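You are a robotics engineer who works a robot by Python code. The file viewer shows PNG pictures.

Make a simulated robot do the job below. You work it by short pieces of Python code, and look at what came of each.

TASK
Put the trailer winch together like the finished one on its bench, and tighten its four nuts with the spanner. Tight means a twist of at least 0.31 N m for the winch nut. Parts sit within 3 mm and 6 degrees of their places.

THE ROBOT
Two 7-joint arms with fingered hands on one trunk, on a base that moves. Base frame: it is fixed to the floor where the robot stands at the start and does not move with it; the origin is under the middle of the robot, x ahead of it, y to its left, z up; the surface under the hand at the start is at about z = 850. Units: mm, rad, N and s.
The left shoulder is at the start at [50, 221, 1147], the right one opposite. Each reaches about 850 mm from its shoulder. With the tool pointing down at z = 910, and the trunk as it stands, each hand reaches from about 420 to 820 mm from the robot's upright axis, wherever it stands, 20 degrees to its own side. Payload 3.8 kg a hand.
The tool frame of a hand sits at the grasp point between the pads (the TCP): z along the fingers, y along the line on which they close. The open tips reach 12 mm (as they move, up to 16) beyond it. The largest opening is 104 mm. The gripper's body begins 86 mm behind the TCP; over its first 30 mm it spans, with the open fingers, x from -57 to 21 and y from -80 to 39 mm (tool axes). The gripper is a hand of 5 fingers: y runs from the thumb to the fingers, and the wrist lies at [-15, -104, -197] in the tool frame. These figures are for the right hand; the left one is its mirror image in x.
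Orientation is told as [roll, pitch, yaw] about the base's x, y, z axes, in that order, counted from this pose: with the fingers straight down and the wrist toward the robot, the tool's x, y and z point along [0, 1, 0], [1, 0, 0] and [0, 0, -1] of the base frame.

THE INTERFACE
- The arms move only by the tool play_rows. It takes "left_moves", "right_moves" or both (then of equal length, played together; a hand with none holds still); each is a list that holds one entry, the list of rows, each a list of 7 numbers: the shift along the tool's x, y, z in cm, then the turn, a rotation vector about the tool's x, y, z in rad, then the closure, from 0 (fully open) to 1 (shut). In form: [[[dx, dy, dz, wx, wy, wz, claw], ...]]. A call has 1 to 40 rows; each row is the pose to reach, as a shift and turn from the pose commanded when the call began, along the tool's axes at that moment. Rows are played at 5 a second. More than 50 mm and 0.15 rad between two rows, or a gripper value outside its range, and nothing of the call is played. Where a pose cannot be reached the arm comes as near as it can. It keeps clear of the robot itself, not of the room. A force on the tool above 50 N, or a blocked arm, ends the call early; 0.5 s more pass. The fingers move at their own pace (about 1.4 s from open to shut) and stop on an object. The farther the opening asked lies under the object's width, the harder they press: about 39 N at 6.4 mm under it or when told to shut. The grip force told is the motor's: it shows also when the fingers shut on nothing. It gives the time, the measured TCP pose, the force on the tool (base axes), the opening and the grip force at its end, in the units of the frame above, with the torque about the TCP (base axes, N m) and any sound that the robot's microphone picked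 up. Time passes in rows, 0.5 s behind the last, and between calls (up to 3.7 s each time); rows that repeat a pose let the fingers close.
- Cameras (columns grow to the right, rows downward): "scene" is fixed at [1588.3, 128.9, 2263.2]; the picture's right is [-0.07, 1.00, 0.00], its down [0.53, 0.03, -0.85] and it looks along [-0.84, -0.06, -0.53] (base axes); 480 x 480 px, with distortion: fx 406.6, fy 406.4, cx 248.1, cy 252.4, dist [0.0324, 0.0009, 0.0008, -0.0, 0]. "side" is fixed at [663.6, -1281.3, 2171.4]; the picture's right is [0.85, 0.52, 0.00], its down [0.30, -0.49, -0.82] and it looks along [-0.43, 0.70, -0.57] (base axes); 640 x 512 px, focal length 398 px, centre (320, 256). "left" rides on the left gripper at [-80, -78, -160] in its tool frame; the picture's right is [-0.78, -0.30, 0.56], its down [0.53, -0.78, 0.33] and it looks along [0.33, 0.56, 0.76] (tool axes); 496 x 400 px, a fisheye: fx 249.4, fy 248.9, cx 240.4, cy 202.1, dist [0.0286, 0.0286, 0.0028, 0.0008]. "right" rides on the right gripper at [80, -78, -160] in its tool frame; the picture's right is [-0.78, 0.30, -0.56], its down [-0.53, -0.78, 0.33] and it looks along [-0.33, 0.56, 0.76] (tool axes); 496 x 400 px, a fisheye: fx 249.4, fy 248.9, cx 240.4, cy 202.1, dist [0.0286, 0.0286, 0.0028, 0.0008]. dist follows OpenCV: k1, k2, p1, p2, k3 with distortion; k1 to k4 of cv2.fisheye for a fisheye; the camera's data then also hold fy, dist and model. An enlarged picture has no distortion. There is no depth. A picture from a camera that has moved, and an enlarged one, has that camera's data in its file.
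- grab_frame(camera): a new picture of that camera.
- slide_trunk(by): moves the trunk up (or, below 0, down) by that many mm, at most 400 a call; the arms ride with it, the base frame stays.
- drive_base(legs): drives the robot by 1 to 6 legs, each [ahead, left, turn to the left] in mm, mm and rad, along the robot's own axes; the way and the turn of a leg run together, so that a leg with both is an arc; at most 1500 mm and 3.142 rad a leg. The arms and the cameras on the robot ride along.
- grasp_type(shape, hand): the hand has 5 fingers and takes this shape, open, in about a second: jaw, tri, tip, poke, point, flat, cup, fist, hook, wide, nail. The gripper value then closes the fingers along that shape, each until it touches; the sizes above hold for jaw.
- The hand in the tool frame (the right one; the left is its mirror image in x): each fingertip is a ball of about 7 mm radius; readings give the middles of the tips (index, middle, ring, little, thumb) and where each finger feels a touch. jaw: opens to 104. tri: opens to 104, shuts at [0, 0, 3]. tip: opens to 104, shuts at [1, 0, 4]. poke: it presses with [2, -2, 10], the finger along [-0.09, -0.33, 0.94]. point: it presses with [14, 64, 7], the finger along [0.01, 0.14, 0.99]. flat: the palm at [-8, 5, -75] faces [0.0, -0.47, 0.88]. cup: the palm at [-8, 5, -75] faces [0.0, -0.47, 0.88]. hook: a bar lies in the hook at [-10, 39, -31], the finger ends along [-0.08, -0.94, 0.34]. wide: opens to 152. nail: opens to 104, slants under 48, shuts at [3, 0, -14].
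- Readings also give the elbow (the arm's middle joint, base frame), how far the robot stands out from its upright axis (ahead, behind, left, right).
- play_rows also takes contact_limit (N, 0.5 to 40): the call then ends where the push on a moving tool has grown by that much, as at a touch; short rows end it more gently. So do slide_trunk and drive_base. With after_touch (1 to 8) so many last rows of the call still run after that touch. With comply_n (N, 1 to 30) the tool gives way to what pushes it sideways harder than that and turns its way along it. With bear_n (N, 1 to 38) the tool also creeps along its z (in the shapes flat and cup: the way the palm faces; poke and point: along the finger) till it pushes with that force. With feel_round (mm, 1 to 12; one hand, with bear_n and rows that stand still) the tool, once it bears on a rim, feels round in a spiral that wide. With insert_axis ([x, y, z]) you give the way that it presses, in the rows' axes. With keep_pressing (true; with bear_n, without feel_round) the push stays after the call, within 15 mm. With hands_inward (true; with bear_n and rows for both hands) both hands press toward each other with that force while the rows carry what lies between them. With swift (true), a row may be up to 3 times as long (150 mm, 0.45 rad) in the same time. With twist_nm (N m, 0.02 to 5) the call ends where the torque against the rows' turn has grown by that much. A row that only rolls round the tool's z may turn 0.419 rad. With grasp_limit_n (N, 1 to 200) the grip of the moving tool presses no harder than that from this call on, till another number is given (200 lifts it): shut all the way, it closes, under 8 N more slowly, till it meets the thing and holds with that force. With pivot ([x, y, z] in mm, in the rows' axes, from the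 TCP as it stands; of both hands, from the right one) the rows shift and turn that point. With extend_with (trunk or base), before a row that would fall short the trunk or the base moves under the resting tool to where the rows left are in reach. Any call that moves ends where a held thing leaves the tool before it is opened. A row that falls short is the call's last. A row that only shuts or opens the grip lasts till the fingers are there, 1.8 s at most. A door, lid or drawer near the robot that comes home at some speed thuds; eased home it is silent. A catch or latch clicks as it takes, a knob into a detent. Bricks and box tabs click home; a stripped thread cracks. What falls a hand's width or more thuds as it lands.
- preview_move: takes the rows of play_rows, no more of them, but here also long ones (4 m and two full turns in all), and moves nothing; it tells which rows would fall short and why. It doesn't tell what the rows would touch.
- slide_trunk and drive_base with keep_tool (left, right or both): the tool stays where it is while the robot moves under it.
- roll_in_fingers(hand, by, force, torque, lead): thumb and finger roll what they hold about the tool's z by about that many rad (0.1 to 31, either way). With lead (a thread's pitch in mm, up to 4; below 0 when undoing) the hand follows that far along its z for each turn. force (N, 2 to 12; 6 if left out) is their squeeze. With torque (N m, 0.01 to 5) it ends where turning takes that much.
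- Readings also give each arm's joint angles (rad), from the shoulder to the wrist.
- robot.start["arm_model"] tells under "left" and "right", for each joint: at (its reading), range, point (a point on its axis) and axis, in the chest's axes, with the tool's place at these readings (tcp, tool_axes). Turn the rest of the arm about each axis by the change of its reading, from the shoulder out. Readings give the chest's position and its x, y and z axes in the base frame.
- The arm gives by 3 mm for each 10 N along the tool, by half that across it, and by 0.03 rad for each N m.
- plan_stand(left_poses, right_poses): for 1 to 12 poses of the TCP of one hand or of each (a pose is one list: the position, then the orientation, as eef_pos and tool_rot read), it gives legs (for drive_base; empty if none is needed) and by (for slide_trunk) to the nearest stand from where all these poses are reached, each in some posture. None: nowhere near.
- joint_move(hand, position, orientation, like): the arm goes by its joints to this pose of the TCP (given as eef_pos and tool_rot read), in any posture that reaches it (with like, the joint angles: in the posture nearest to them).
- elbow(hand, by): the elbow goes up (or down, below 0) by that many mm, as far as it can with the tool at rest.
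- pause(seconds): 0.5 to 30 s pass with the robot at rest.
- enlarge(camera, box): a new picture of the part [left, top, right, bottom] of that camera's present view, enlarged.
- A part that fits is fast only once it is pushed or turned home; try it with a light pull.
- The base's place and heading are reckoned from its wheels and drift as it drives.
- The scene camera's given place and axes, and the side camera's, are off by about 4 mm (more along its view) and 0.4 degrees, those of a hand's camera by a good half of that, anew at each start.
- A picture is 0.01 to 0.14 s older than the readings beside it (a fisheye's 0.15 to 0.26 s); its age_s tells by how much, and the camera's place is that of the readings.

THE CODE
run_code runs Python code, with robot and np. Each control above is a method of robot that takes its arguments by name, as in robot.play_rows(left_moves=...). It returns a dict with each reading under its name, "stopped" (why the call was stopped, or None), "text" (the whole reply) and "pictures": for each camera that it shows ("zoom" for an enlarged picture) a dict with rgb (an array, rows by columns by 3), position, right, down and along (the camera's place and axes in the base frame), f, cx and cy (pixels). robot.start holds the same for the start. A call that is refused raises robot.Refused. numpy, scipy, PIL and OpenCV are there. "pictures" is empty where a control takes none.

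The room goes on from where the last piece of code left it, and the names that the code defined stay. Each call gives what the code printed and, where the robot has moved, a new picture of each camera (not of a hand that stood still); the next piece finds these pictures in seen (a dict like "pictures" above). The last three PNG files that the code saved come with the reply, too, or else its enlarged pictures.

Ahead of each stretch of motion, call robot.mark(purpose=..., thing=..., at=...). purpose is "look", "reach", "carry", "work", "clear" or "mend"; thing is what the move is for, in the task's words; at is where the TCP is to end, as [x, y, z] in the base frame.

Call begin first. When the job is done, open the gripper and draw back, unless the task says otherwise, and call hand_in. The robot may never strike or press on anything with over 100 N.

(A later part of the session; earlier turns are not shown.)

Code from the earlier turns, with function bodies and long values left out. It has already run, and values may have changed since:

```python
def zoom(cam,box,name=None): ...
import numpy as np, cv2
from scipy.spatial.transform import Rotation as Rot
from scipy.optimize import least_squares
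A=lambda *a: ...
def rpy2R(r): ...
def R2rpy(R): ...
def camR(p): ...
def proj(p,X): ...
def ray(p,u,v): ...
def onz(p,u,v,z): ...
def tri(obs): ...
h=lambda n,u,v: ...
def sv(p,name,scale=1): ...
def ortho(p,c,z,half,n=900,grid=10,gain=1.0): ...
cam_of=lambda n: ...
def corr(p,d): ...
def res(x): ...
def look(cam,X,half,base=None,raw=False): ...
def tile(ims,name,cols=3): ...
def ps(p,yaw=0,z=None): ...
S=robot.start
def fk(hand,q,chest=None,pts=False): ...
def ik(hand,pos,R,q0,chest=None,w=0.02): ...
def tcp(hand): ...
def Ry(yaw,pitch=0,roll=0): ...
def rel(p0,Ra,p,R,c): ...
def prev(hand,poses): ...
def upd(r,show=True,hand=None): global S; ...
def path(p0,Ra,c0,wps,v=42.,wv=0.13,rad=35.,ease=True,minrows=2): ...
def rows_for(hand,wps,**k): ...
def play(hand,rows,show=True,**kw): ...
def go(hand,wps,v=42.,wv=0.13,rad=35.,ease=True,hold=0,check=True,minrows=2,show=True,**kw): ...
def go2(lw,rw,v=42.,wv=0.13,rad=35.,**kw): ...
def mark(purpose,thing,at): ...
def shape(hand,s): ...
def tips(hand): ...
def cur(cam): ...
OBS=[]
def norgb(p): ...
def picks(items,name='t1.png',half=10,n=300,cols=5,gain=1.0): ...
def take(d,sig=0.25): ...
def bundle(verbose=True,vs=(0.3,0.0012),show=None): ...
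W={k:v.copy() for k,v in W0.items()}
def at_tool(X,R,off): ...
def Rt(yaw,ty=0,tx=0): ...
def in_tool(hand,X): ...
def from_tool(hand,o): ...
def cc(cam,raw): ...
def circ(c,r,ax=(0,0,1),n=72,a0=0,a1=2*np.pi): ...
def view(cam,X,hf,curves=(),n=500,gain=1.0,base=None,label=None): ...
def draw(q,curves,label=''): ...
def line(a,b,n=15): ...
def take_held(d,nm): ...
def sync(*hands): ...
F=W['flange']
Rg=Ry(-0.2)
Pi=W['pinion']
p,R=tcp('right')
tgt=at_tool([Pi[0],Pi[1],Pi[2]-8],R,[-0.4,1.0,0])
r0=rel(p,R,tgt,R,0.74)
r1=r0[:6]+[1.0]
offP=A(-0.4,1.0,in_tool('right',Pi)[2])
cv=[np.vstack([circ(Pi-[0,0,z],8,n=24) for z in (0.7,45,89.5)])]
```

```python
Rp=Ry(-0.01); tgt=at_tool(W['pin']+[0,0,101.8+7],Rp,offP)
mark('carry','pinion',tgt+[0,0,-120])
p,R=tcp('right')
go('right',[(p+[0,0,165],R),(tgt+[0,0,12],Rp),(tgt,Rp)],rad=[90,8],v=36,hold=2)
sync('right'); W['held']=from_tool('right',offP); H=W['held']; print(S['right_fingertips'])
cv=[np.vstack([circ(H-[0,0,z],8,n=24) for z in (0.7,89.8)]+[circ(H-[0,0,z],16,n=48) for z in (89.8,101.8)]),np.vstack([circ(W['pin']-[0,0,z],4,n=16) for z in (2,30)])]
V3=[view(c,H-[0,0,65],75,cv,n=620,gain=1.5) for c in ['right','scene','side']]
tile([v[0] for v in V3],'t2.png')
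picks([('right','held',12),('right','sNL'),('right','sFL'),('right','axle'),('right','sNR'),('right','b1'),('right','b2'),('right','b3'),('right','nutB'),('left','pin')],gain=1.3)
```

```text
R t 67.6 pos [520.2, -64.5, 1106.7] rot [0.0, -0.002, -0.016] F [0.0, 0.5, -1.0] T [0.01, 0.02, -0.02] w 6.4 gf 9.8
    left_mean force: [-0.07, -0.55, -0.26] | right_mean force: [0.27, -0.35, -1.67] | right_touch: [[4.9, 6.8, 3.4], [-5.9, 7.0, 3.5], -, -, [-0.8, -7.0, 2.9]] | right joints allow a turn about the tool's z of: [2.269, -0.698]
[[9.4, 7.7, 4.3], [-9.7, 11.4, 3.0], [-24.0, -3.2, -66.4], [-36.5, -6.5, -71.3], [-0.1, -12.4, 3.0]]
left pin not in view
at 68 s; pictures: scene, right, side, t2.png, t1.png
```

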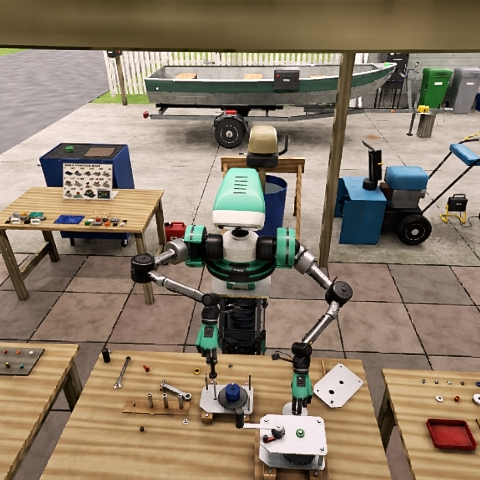

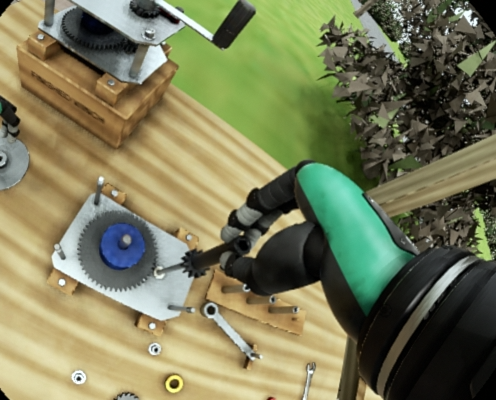

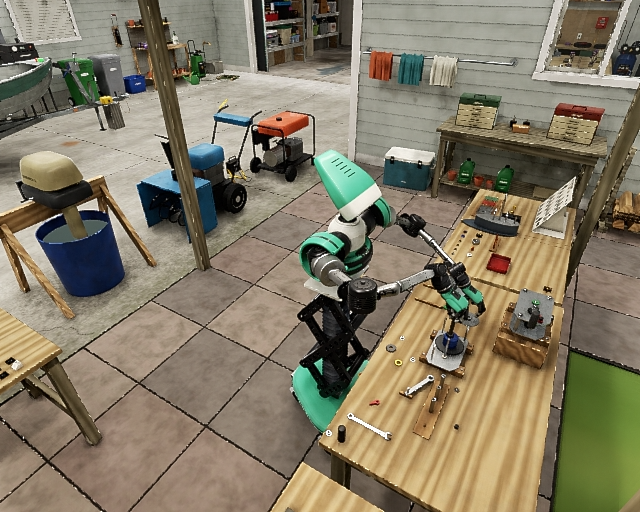

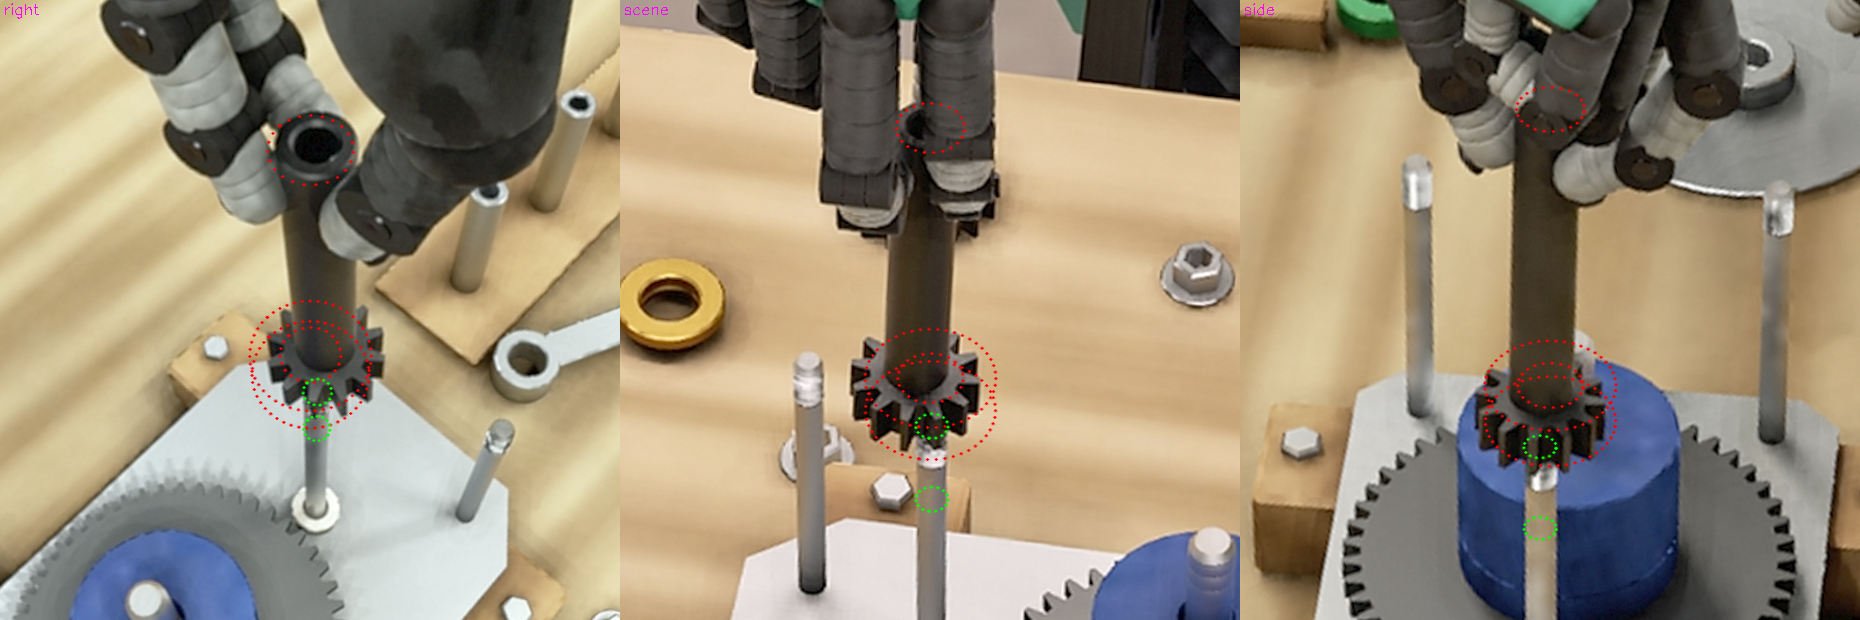

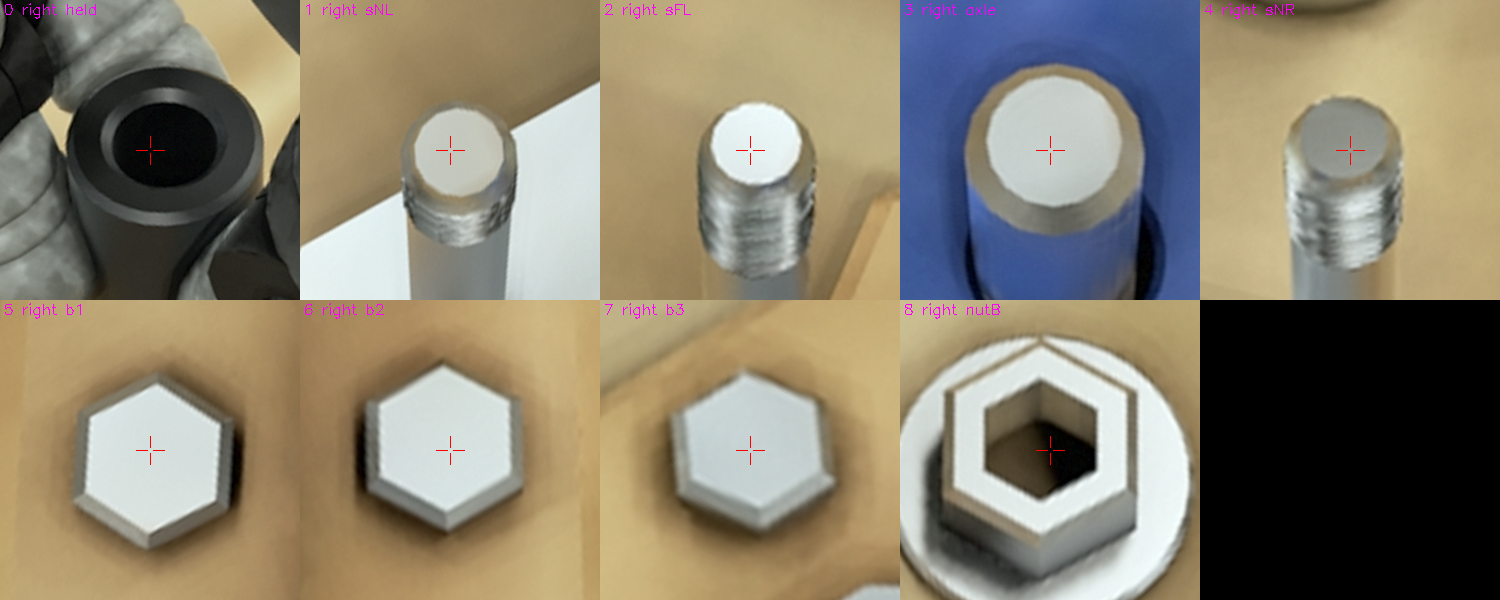

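```python
take_held({0:(164,137),1:(459,153),2:(756,143),3:(1053,141),4:(1344,138),5:(153,458),6:(445,438),7:(752,440),8:(1041,440)},'hP')
OBS[:]=[o for o in OBS if o[3]!='hP']
bundle(False)
src8=r'''
from scipy.ndimage import map_coordinates, gaussian_filter
def edge_at(q,uv,nrm,w):
    if 'g' not in q: q['g']=gaussian_filter(q['rgb'].astype(float),(1,1,0))
    t=np.arange(-w,w+0.01,0.25); P=uv[:,None,:]+t[None,:,None]*nrm[:,None,:]
    I=np.stack([map_coordinates(q['g'][...,c],[P[...,1],P[...,0]],order=1,mode='nearest') for c in range(3)],-1)
    G=np.linalg.norm(I[:,4:]-I[:,:-4],axis=-1); tt=t[2:-2]
    G2=G*np.exp(-0.5*(tt/(1.2*w))**2); k=G2.argmax(1)
    return uv+tt[k][:,None]*nrm,G[np.arange(len(k)),k]
def sil(q,c,ax,r):
    d=c-q['position']; a=np.cross(d,ax); a/=np.linalg.norm(a,axis=1)[:,None]
    return np.vstack([proj(q,c-r*a),proj(q,c+r*a)])
def axis_fit(qs,top,r,ranges,w_mm=(4,1.5,0.8),tilt=(0,0),prior=(5,0.1)):
    """axis through top+(dx,dy,0) with slope (tx,ty) per mm down; ranges: depth range below top per view"""
    x=np.r_[0,0,tilt].astype(float); top=A(top)
    def mod(x,q,rg):
        s=np.linspace(rg[0],rg[1],24)[:,None]; dv=A(x[2],x[3],-1)
        return sil(q,top+[x[0],x[1],0]+s*dv,dv,r)
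    for w in w_mm:
        E=[]
        for q,rg in zip(qs,ranges):
            uv=mod(x,q,rg); sc=q['f']/np.linalg.norm(top-q['position'])
            e,g=edge_at(q,uv,np.tile([1.,0],(len(uv),1)),w*sc); E.append((e,sc,g>6))
        def f(x): return np.concatenate([((mod(x,q,rg)-e)[:,0]/sc*ok) for q,rg,(e,sc,ok) in zip(qs,ranges,E)]+[x[:2]/prior[0]*0.3,x[2:]/prior[1]*0.3])
        s=least_squares(f,x,loss='cauchy',f_scale=0.4); x=s.x
    rr=s.fun[:-4].reshape(len(qs),2,-1)
    print('axis: top',top+[x[0],x[1],0],'slope per 100 down',x[2:]*100,'median res L/R',np.median(rr,2).round(2).tolist())
    dv=A(x[2],x[3],-1); t0=top+[x[0],x[1],0]
    ims=[]
    for q,rg in zip(qs,ranges):
        im=q['rgb'].copy()
        for u in mod(x,q,rg): cv2.circle(im,(int(u[0]*16),int(u[1]*16)),14,(255,0,0),-1,cv2.LINE_AA,4)
        ims.append(im)
    return t0,dv,ims
'''
open('geo.py','a').write(src8); exec(src8)
sync('right'); H=from_tool('right',offP)
qs=[view(c,H-[0,0,65],75,n=620,gain=1.3)[1] for c in ['right','scene','side']]
t0,dv,ims=axis_fit(qs,H+[-1,-1,0],7.9,[(50,75),(45,72),(30,75)],tilt=(-0.01,-0.025))
_,dv2,ims2=axis_fit(qs,W['pin'],3.8,[(35,80),(20,70),(25,60)],w_mm=(1.5,0.8),prior=(5,0.002))
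tile([np.minimum(a,b)*0+np.where((b!=q['rgb']).any(-1,keepdims=True),b,a) for a,b,q in zip(ims,ims2,qs)],'t1.png')
print(t0+dv*101.8, W['pin'])
```

```text
sync right by landmarks, shift [-0.29 -0.12 -0.61]
axis: top [ 520.7   -66.05 1113.73] slope per 100 down [-1.31 -3.78] median res L/R [[0.09, -0.07], [0.04, -0.03], [0.09, -0.05]]
axis: top [ 519.01  -65.59 1005.65] slope per 100 down [0.02 0.09] median res L/R [[0.17, -0.1], [0.12, -0.13], [-0.06, 0.13]]
[ 519.36  -69.9  1011.93] [ 518.77  -65.43 1005.65]
at 68 s; pictures: t1.png
```

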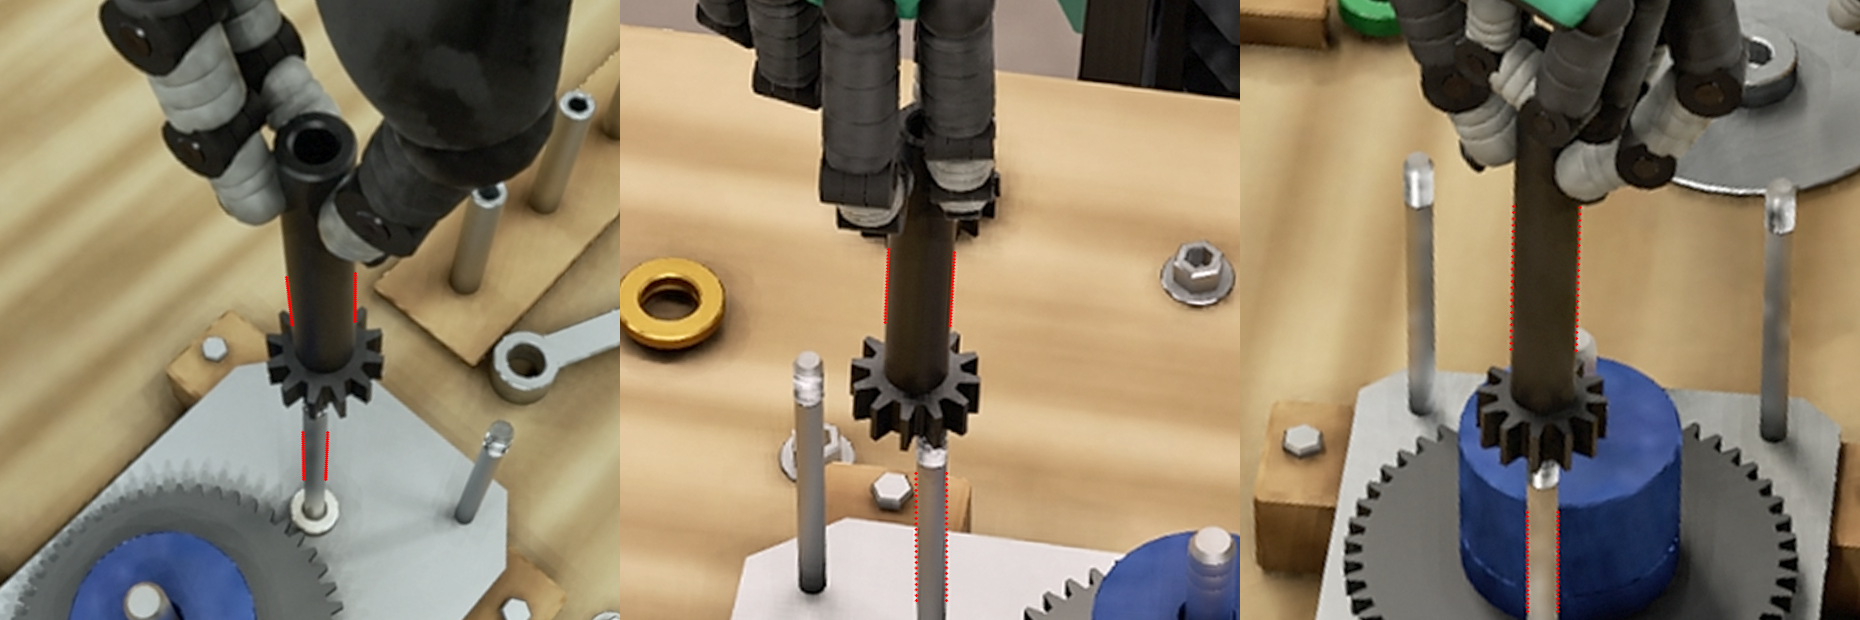

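```python
C=t0+dv*89.8
def lk(cam,X,hf): return cc(cam,look(cam,X,hf,raw=True))
def polar_phase(p,C,r,n,a0=0,a1=360):
    t=np.radians(np.arange(a0,a1,1.0)); P=A(C)+np.stack([r*np.cos(t),r*np.sin(t),0*t],1); uv=proj(p,P)
    I=map_coordinates(p['rgb'].mean(2),[uv[:,1],uv[:,0]],order=1); return I
tile([ortho(lk('right',C,26),C,C[2],20,n=500,grid=5,gain=1.8),ortho(lk('scene',C,26),C,C[2],20,n=500,grid=5,gain=1.8),ortho(lk('right',W['pinb']+[0,10,14],30),W['pinb']+[0,8,0],897.6,20,n=500,grid=5,gain=1.5)],'t1.png'); print(C)
```

```text
[ 519.52  -69.45 1023.93]
at 68 s; pictures: t1.png
```

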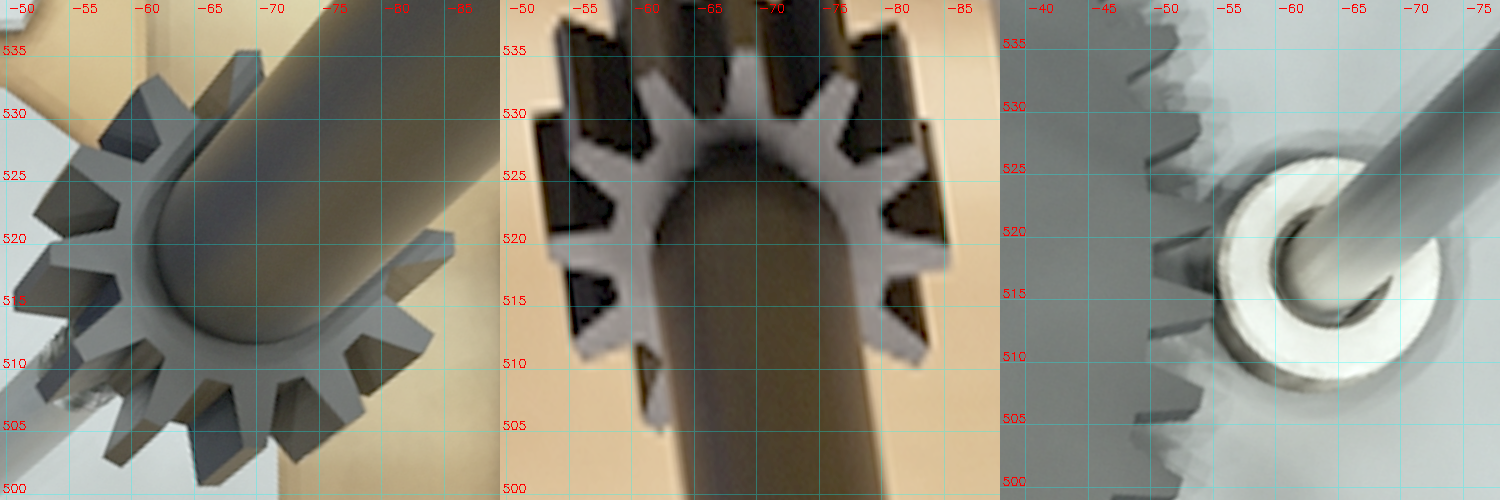

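```python
def straighten(hand,foot,dv,to):
    p,R=tcp(hand); d=A(dv)/np.linalg.norm(dv); ax=np.cross(d,[0,0,-1.]); dR=Rot.from_rotvec(ax).as_matrix()
    return A(to)+dR@(p-A(foot)),dR@R
B=t0+dv*101.8
p1,R1=straighten('right',B,dv,[519.0,-65.55,B[2]-1.5])
mark('carry','pinion',p1+[0,0,-119])
go('right',[(p1,R1)],v=3,minrows=3,hold=1)
sync('right'); H=A(519,-65.5,1112.2)
qs=[view(c,H-[0,0,65],75,n=620,gain=1.3)[1] for c in ['right','scene','side']]
t0,dv,ims=axis_fit(qs,H,7.9,[(50,75),(45,72),(30,75)]); print(t0+dv*101.8)
```

```text
R t 68.5 pos [516.7, -65.2, 1105.4] rot [0.037, -0.011, -0.015] F [-0.7, -0.8, -2.2] T [0.04, -0.03, -0.01] w 6.3 gf 10.0
    right_touch: [[5.3, 5.5, 3.7], [-7.3, 7.4, 2.9], -, -, [-0.8, -6.7, 2.2]] | right joints allow a turn about the tool's z of: [2.443, -0.698]
axis: top [ 518.12  -67.55 1112.2 ] slope per 100 down [0.23 1.01] median res L/R [[0.09, -0.05], [0.06, -0.04], [0.09, -0.09]]
[ 518.35  -66.52 1010.4 ]
at 69 s; pictures: scene, side, 393_zoom.png, 394_zoom.png, 395_zoom.png
```

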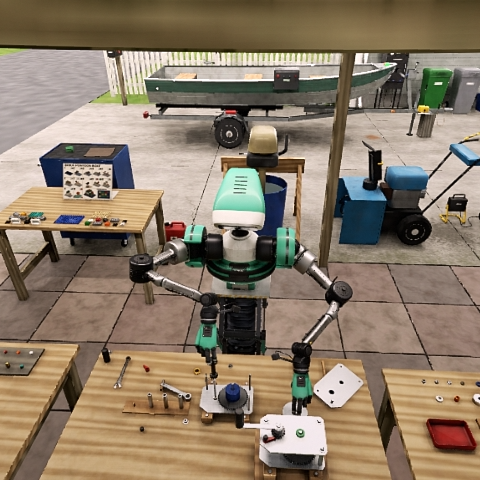

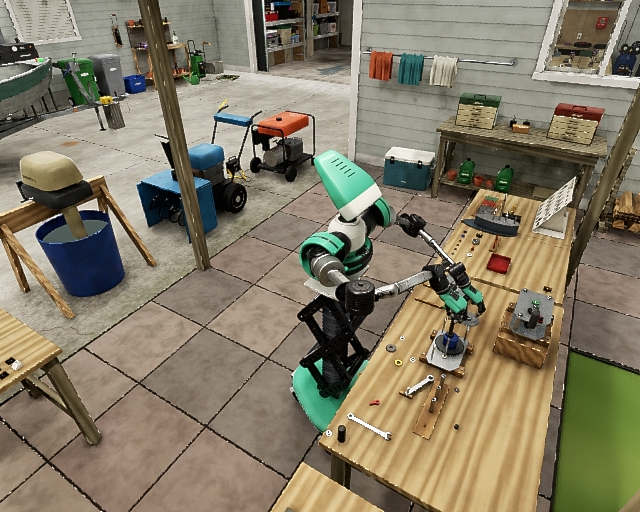

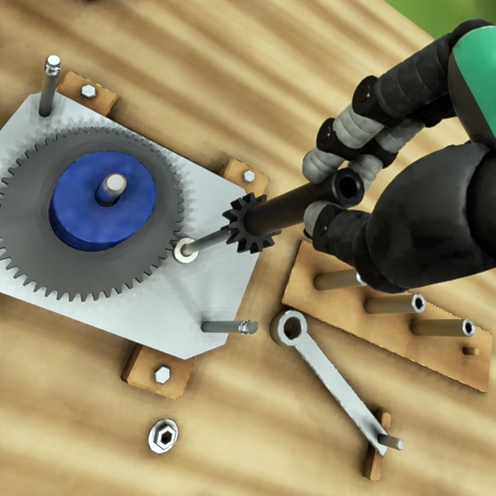

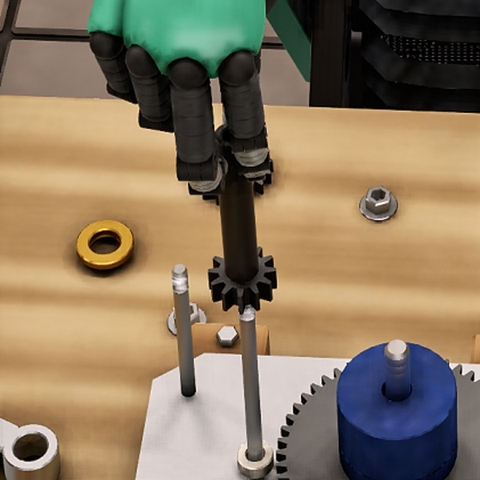

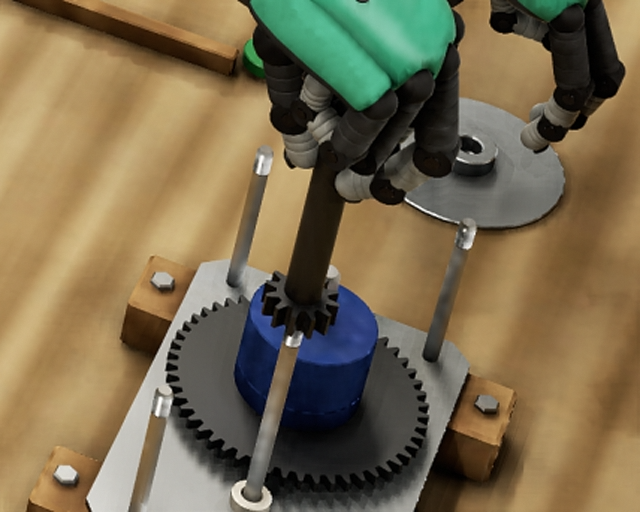

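```python
tp_,_,_=axis_fit(qs,W['pin'],3.8,[(35,80),(20,70),(25,60)],w_mm=(2,0.8),prior=(5,0.002))
B=t0+dv*101.8; d=tp_-B; d[2]=0; d2=tp_-t0; d2[2]=0; print(d,d2)
p,R=tcp('right'); z0=p[2]
go('right',[(p+d+[0,0,-2],),(p+d+[0,0,-12],),(p+(d+d2)/2+[0,0,-60],),(p+(d+d2)/2+[0,0,-122],)],v=5,rad=1,contact_limit=4)
print('down',z0-S['right_eef_pos'][2],'expected',1010.4-891.6)
H=W['pinb']+[0,0,14]
tile([view(c,H,35,[circ(W['pinb']+[0,0,20],16,n=36)],n=500,gain=1.5)[0] for c in ['right','scene','side']],'t1.png')
```

```text
axis: top [ 518.9   -65.69 1005.65] slope per 100 down [-0.2   0.02] median res L/R [[0.05, -0.23], [-0.01, -0.26], [-0.19, 0.02]]
[0.55 0.83 0.  ] [0.78 1.86 0.  ]
R t 74.6 pos [517.9, -62.9, 985.5] rot [0.034, -0.013, -0.017] F [0.5, 0.5, -0.3] T [0.02, 0.03, -0.01] w 6.1 gf 10.1
STOPPED: stopped in row 27 (right hand): the force on the tool changed by as much as was asked; the commanded pose now lies on the row's line, as far along as the tool got
    right_touch: [[5.2, 5.1, 4.1], [-6.9, 7.9, 3.7], -, -, [-1.1, -6.8, 3.1]] | right joints allow a turn about the tool's z of: [2.443, -0.873] | stopped in row 27 (right hand): the force on the tool changed by as much as was asked; the commanded pose now lies on the row's line, as far along as the tool got
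down 119.30999999999995 expected 118.79999999999995
at 75 s; pictures: scene, right, side, t1.png
```

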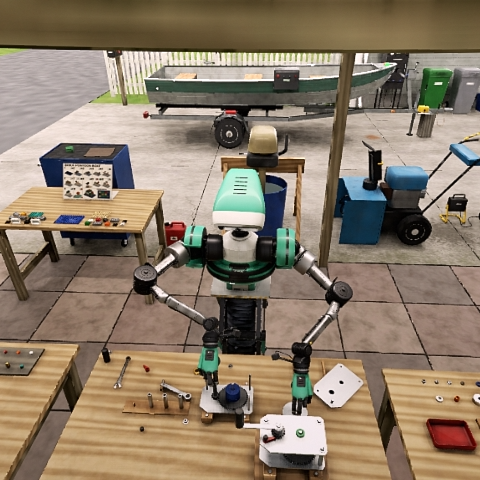

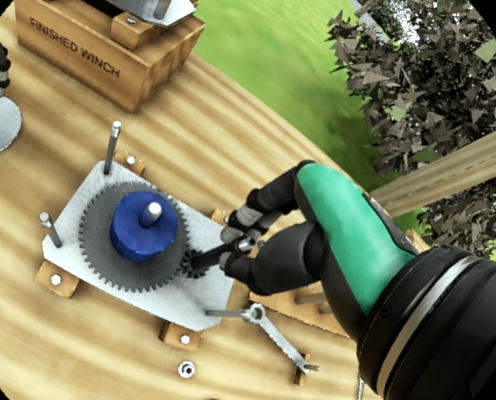

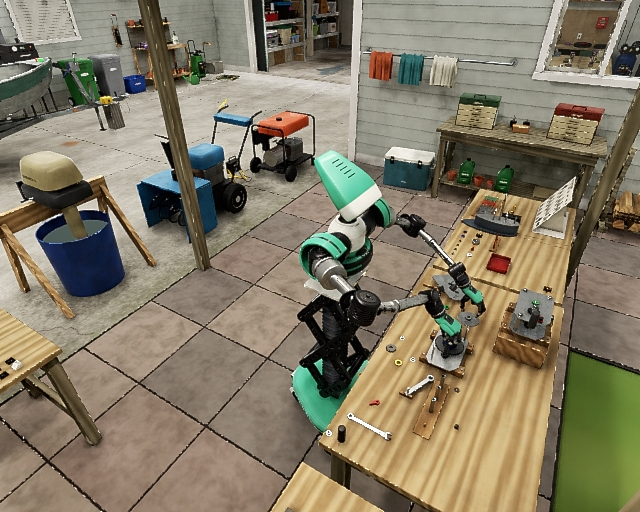

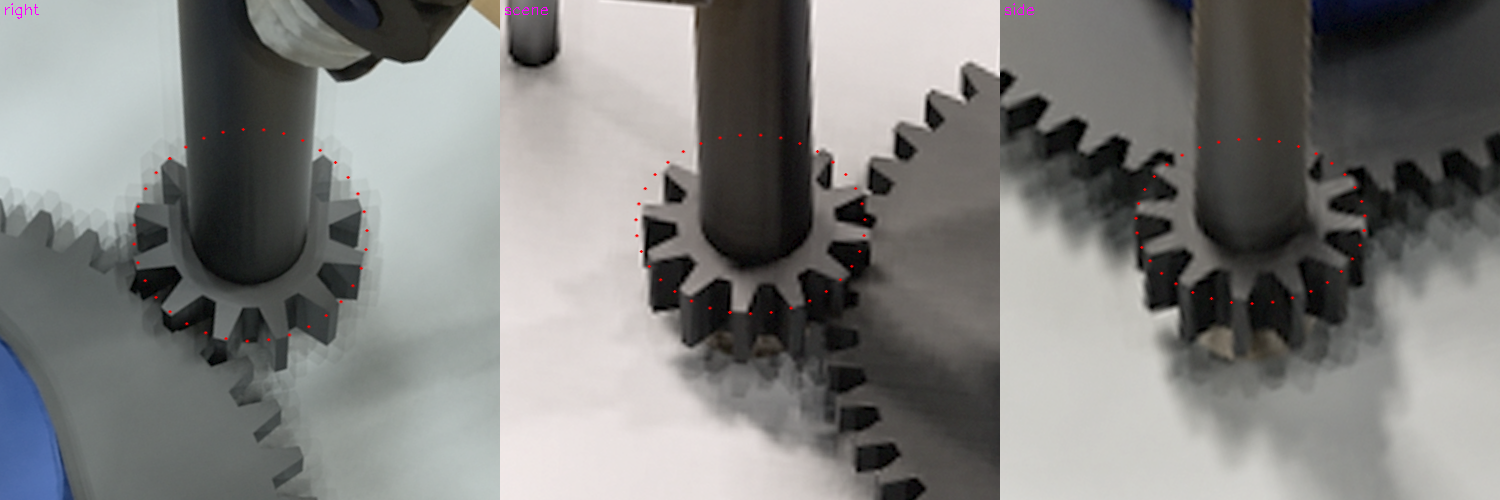

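```python
p,R=tcp('right'); F=W['flange']; sp=W['sp1']
mark('clear','pinion',p+[0,0,45])
play('right',[[0,0,0,0,0,0,0.7]],show=False)
Rg=Ry(0); tgt=at_tool([F[0],F[1],865],Rg,[0,-0.5,0])
mark('reach','flange',tgt)
go2([(tgt+[0,0,6],Rg,0.6)],[(p+[0,0,48],R,0.7),([sp[0]-5,sp[1]+20,1020],Ry(0),0.7),([sp[0],sp[1],960],Ry(0),0.7)],rad=[15,40])
go('left',[(tgt+[0,0,-3],Rg,0.6)],v=2.5,ease=False,contact_limit=2.5)
play('left',[[0,0,0,0,0,0,1.0]]*2,grasp_limit_n=12)
print(S['left_fingertips']); sync()
picks([('left','flange',28),('side','flange',28),('right','sp1'),('right','sp2'),('right','sp3'),('right','sNR'),('right','b3'),('right','nutC'),('right','cap'),('right','crank',18)],gain=1.3)
```

```text
L t 78.4 pos [543.0, 254.1, 872.4] rot [0.001, 0.001, 0.001] F [0.0, 0.3, -0.3] T [0.02, 0.02, 0.0] w 42.2 gf 0.1
R t 78.4 pos [550.3, -201.6, 957.8] rot [0.005, 0.0, 0.006] F [-0.5, 0.7, 0.4] T [0.01, 0.01, 0.02] w 30.9 gf 0.1
    left joints allow a turn about the tool's z of: [1.745, -2.269] | right joints allow a turn about the tool's z of: [2.443, -0.524]
L t 80.1 pos [542.5, 252.8, 865.4] rot [0.001, 0.001, 0.001] F [-0.4, -0.5, 1.2] T [-0.03, 0.04, 0.03] w 42.1 gf 0.2
STOPPED: stopped in row 5 (left hand): the force on the tool changed by as much as was asked; the commanded pose now lies on the row's line, as far along as the tool got
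    left_touch: [-, -, -, -, [-4.0, -33.2, 11.7]] | left joints allow a turn about the tool's z of: [1.745, -2.269] | stopped in row 5 (left hand): the force on the tool changed by as much as was asked; the commanded pose now lies on the row's line, as far along as the tool got
L t 81.0 pos [543.0, 253.0, 865.8] rot [0.001, 0.001, 0.001] F [0.2, -0.1, 2.6] T [0.0, 0.06, -0.03] w 23.0 gf 0.1
    left_mean force: [-0.35, -0.18, 1.62] | left_touch: [[-4.9, 11.8, 3.5], [6.2, 12.5, 4.7], -, -, [-3.4, -22.2, 10.7]] | right_mean force: [-0.06, -0.25, 0.15] | left joints allow a turn about the tool's z of: [1.745, -2.269]
[[-9.1, 17.3, 3.4], [9.0, 18.6, 3.6], [25.4, -6.5, -56.5], [36.1, -8.5, -62.6], [0.1, -21.3, 4.0]]
at 81 s; pictures: scene, right, left, side, t1.png
```

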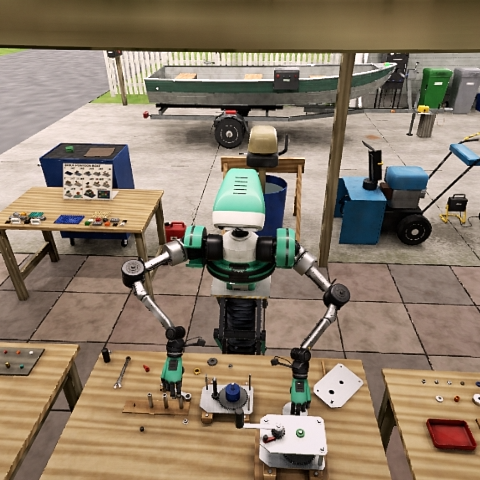

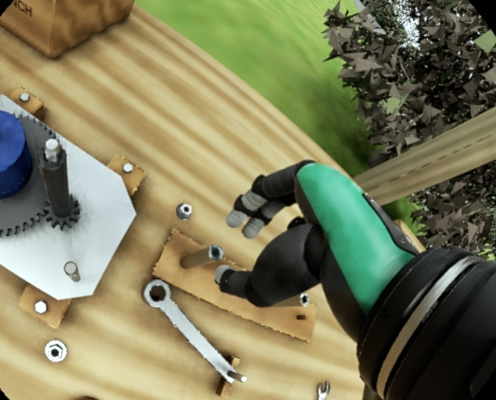

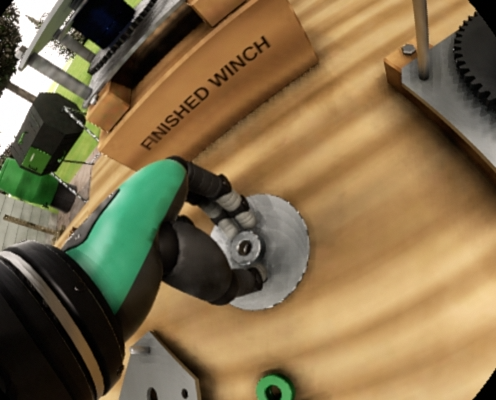

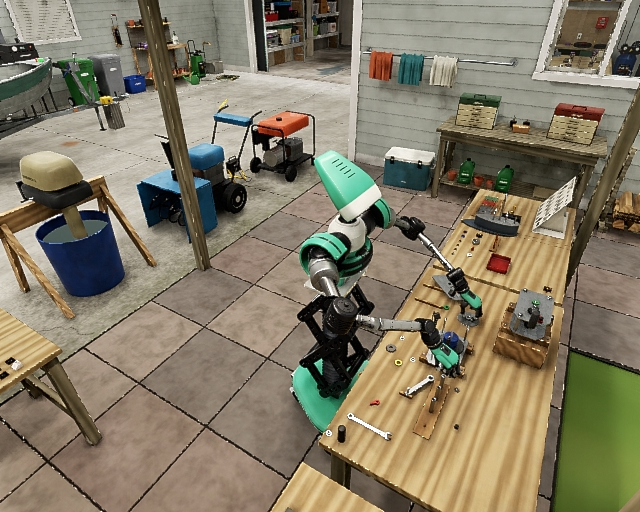

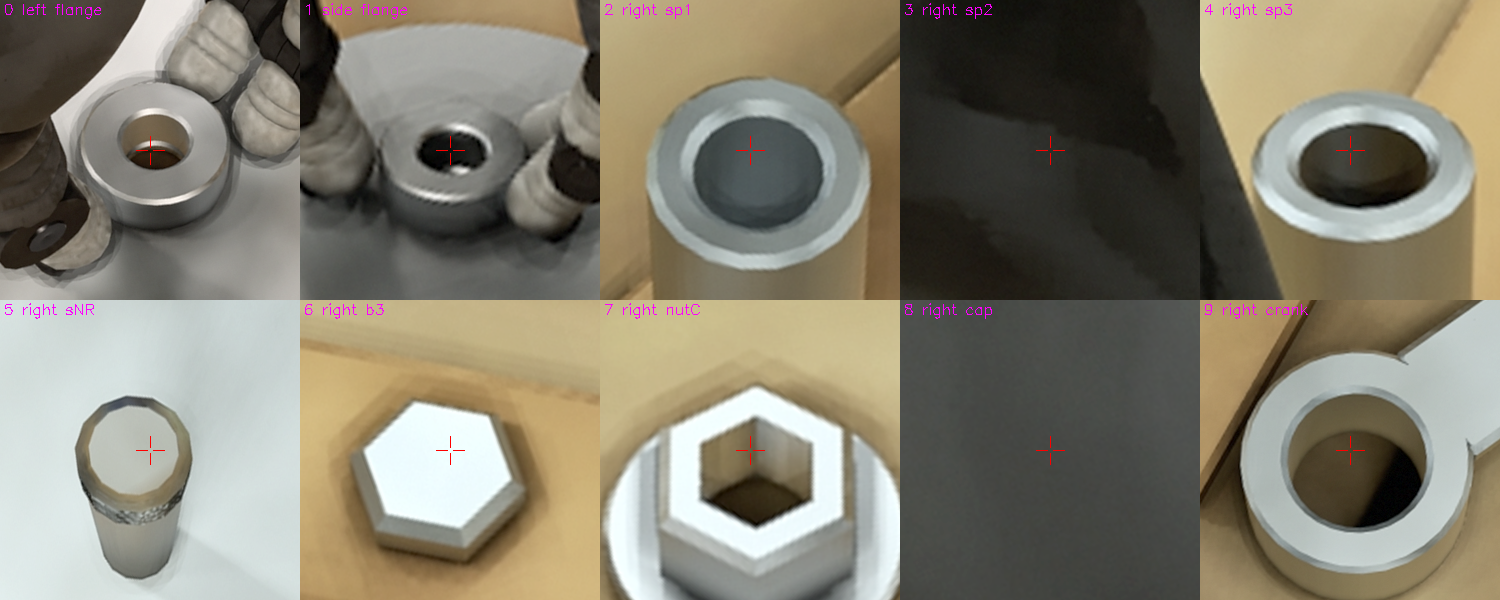

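```python
take({2:(758,166),4:(1363,158),5:(133,450),6:(438,464),7:(756,472),9:(1357,459)}); bundle(False)
upd(robot.pause(seconds=0.5),hand='left'); print(S['left_fingertips'])
assert S['left_gripper_force']>8
sync('left'); offF=in_tool('left',W['flange']); print(offF); offF[:2]=[0,-0.5]
Rp=Ry(-0.35); tgt=at_tool(W['axle']+[0,0,13.3+6],Rp,offF)
mark('carry','flange',tgt+[0,0,-37])
p,R=tcp('left')
rows=[[0,0,-0.8*i,0,0,0,1.] for i in (1,2)]
Q=path(p+[0,0,16],R,1.,[(p+[-5,0,145],Ry(-0.05),1.),(tgt+[0,20,16],Rp,1.),(tgt,Rp,1.)],rad=[70,12],v=36)
rows+=[rel(p,R,*q) for q in Q]; rows+=rows[-1:]
t=robot.preview_move(left_moves=[rows])['text']; assert 'every row' in t,t
play('left',rows); sync('left')
W['held']=from_tool('left',offF)
picks([('left','held',20),('scene','held',20),('side','held',20),('left','sNL'),('left','nutB'),('left','pin'),('left','b1'),('left','sNR'),('left','b2'),('right','held',20)],gain=1.0)
```

```text
L t 81.5 pos [542.8, 252.8, 865.5] rot [0.001, 0.001, 0.001] F [0.4, -0.6, 1.7] T [0.0, 0.0, -0.03] w 21.3 gf 8.6
    left_mean force: [0.07, -0.04, 1.98] | left_touch: [[-4.9, 12.1, 4.6], [7.4, 14.6, 4.7], -, -, [0.4, -15.7, 4.0]] | right_mean force: [-0.2, -0.04, -0.05]
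[[-8.5, 15.6, 4.2], [9.1, 18.2, 4.1], [25.0, -6.9, -57.4], [36.7, -8.2, -64.1], [-0.4, -18.7, 3.3]]
[ 0.75 -1.89  2.4 ]
L t 84.8 pos [517.0, 4.6, 995.6] rot [0.001, -0.003, -0.354] F [-0.3, 0.2, -1.8] T [-0.02, 0.0, -0.03] w 20.6 gf 11.5
    left_touch: [[-6.1, 11.3, 4.7], [6.8, 13.2, 3.6], -, -, [0.0, -13.9, 2.7]] | left joints allow a turn about the tool's z of: [2.094, -2.269]
at 85 s; pictures: scene, left, side, t1.png
```

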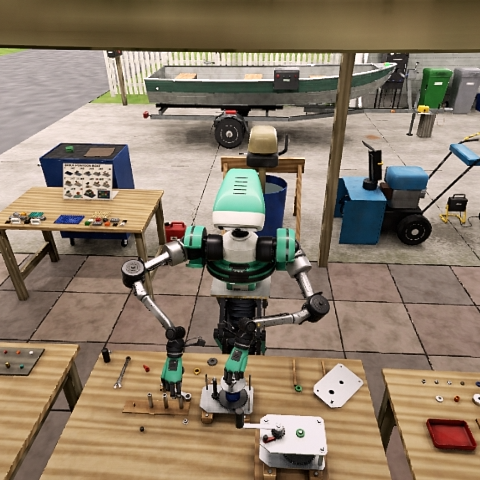

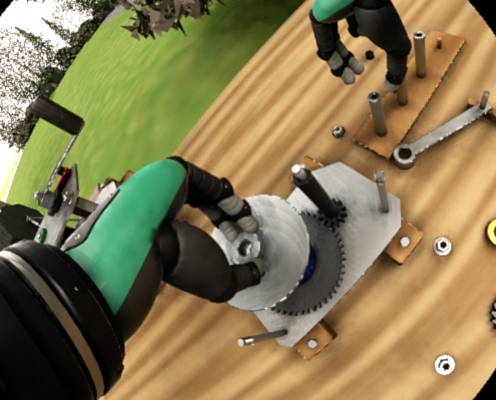

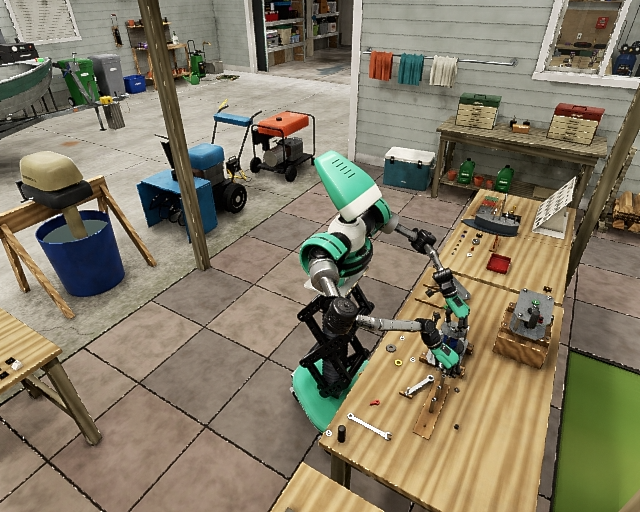

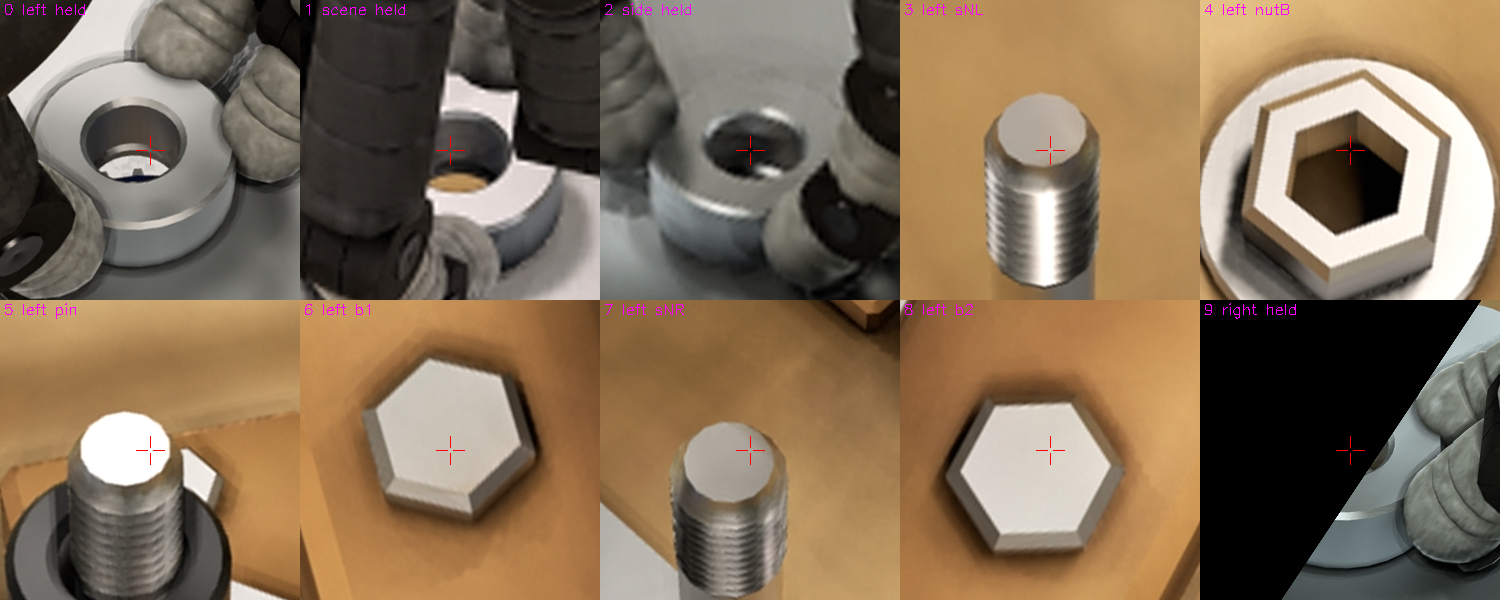

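```python
take_held({0:(133,139),1:(459,152),2:(755,145),3:(1041,130),4:(1347,174),5:(125,448),6:(448,426),7:(728,461),8:(1036,468)},'hF')
bundle(False); H=W['hF']; print(H,W['axle'])
cv=[np.vstack([circ(H-[0,0,0.5],14,n=40),circ(H-[0,0,10.5],50,n=90)])]
tile([view(c,H-[0,0,15],62,cv,n=500,gain=1.0)[0] for c in ['left','scene','side']],'t1.png')
p,R=tcp('left'); d=W['axle']-H; d[2]=0; z0=p[2]
mark('carry','flange',p+d+[0,0,-38])
go('left',[(p+d+[0,0,-2],),(p+d+[0,0,-42],)],v=4,rad=1,contact_limit=4)
print('down',z0-S['left_eef_pos'][2],'expected',H[2]-13.2-942.6)
H=A(W['axle'][0],W['axle'][1],955.8)
cv=[np.vstack([circ(H-[0,0,0.5],14,n=40),circ(H-[0,0,10.5],50,n=90)])]
tile([view(c,H-[0,0,15],62,cv,n=500,gain=1.0)[0] for c in ['left','scene','side']],'t2.png')
```

```text
[517.19   7.19 992.9 ] [517.99   5.37 973.69]
L t 87.9 pos [517.3, 4.1, 958.6] rot [0.001, -0.003, -0.354] F [-0.7, -0.6, -1.0] T [0.01, -0.04, 0.0] w 20.8 gf 12.4
STOPPED: stopped in row 13 (left hand): the force on the tool changed by as much as was asked; the commanded pose now lies on the row's line, as far along as the tool got
    left_touch: [[-5.2, 11.7, 3.4], [7.2, 13.9, 3.9], -, -, [0.9, -13.5, 2.9]] | left joints allow a turn about the tool's z of: [2.094, -2.269] | stopped in row 13 (left hand): the force on the tool changed by as much as was asked; the commanded pose now lies on the row's line, as far along as the tool got
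down 36.70999999999992 expected 37.10408806882117
at 88 s; pictures: scene, left, side, t1.png, t2.png
```

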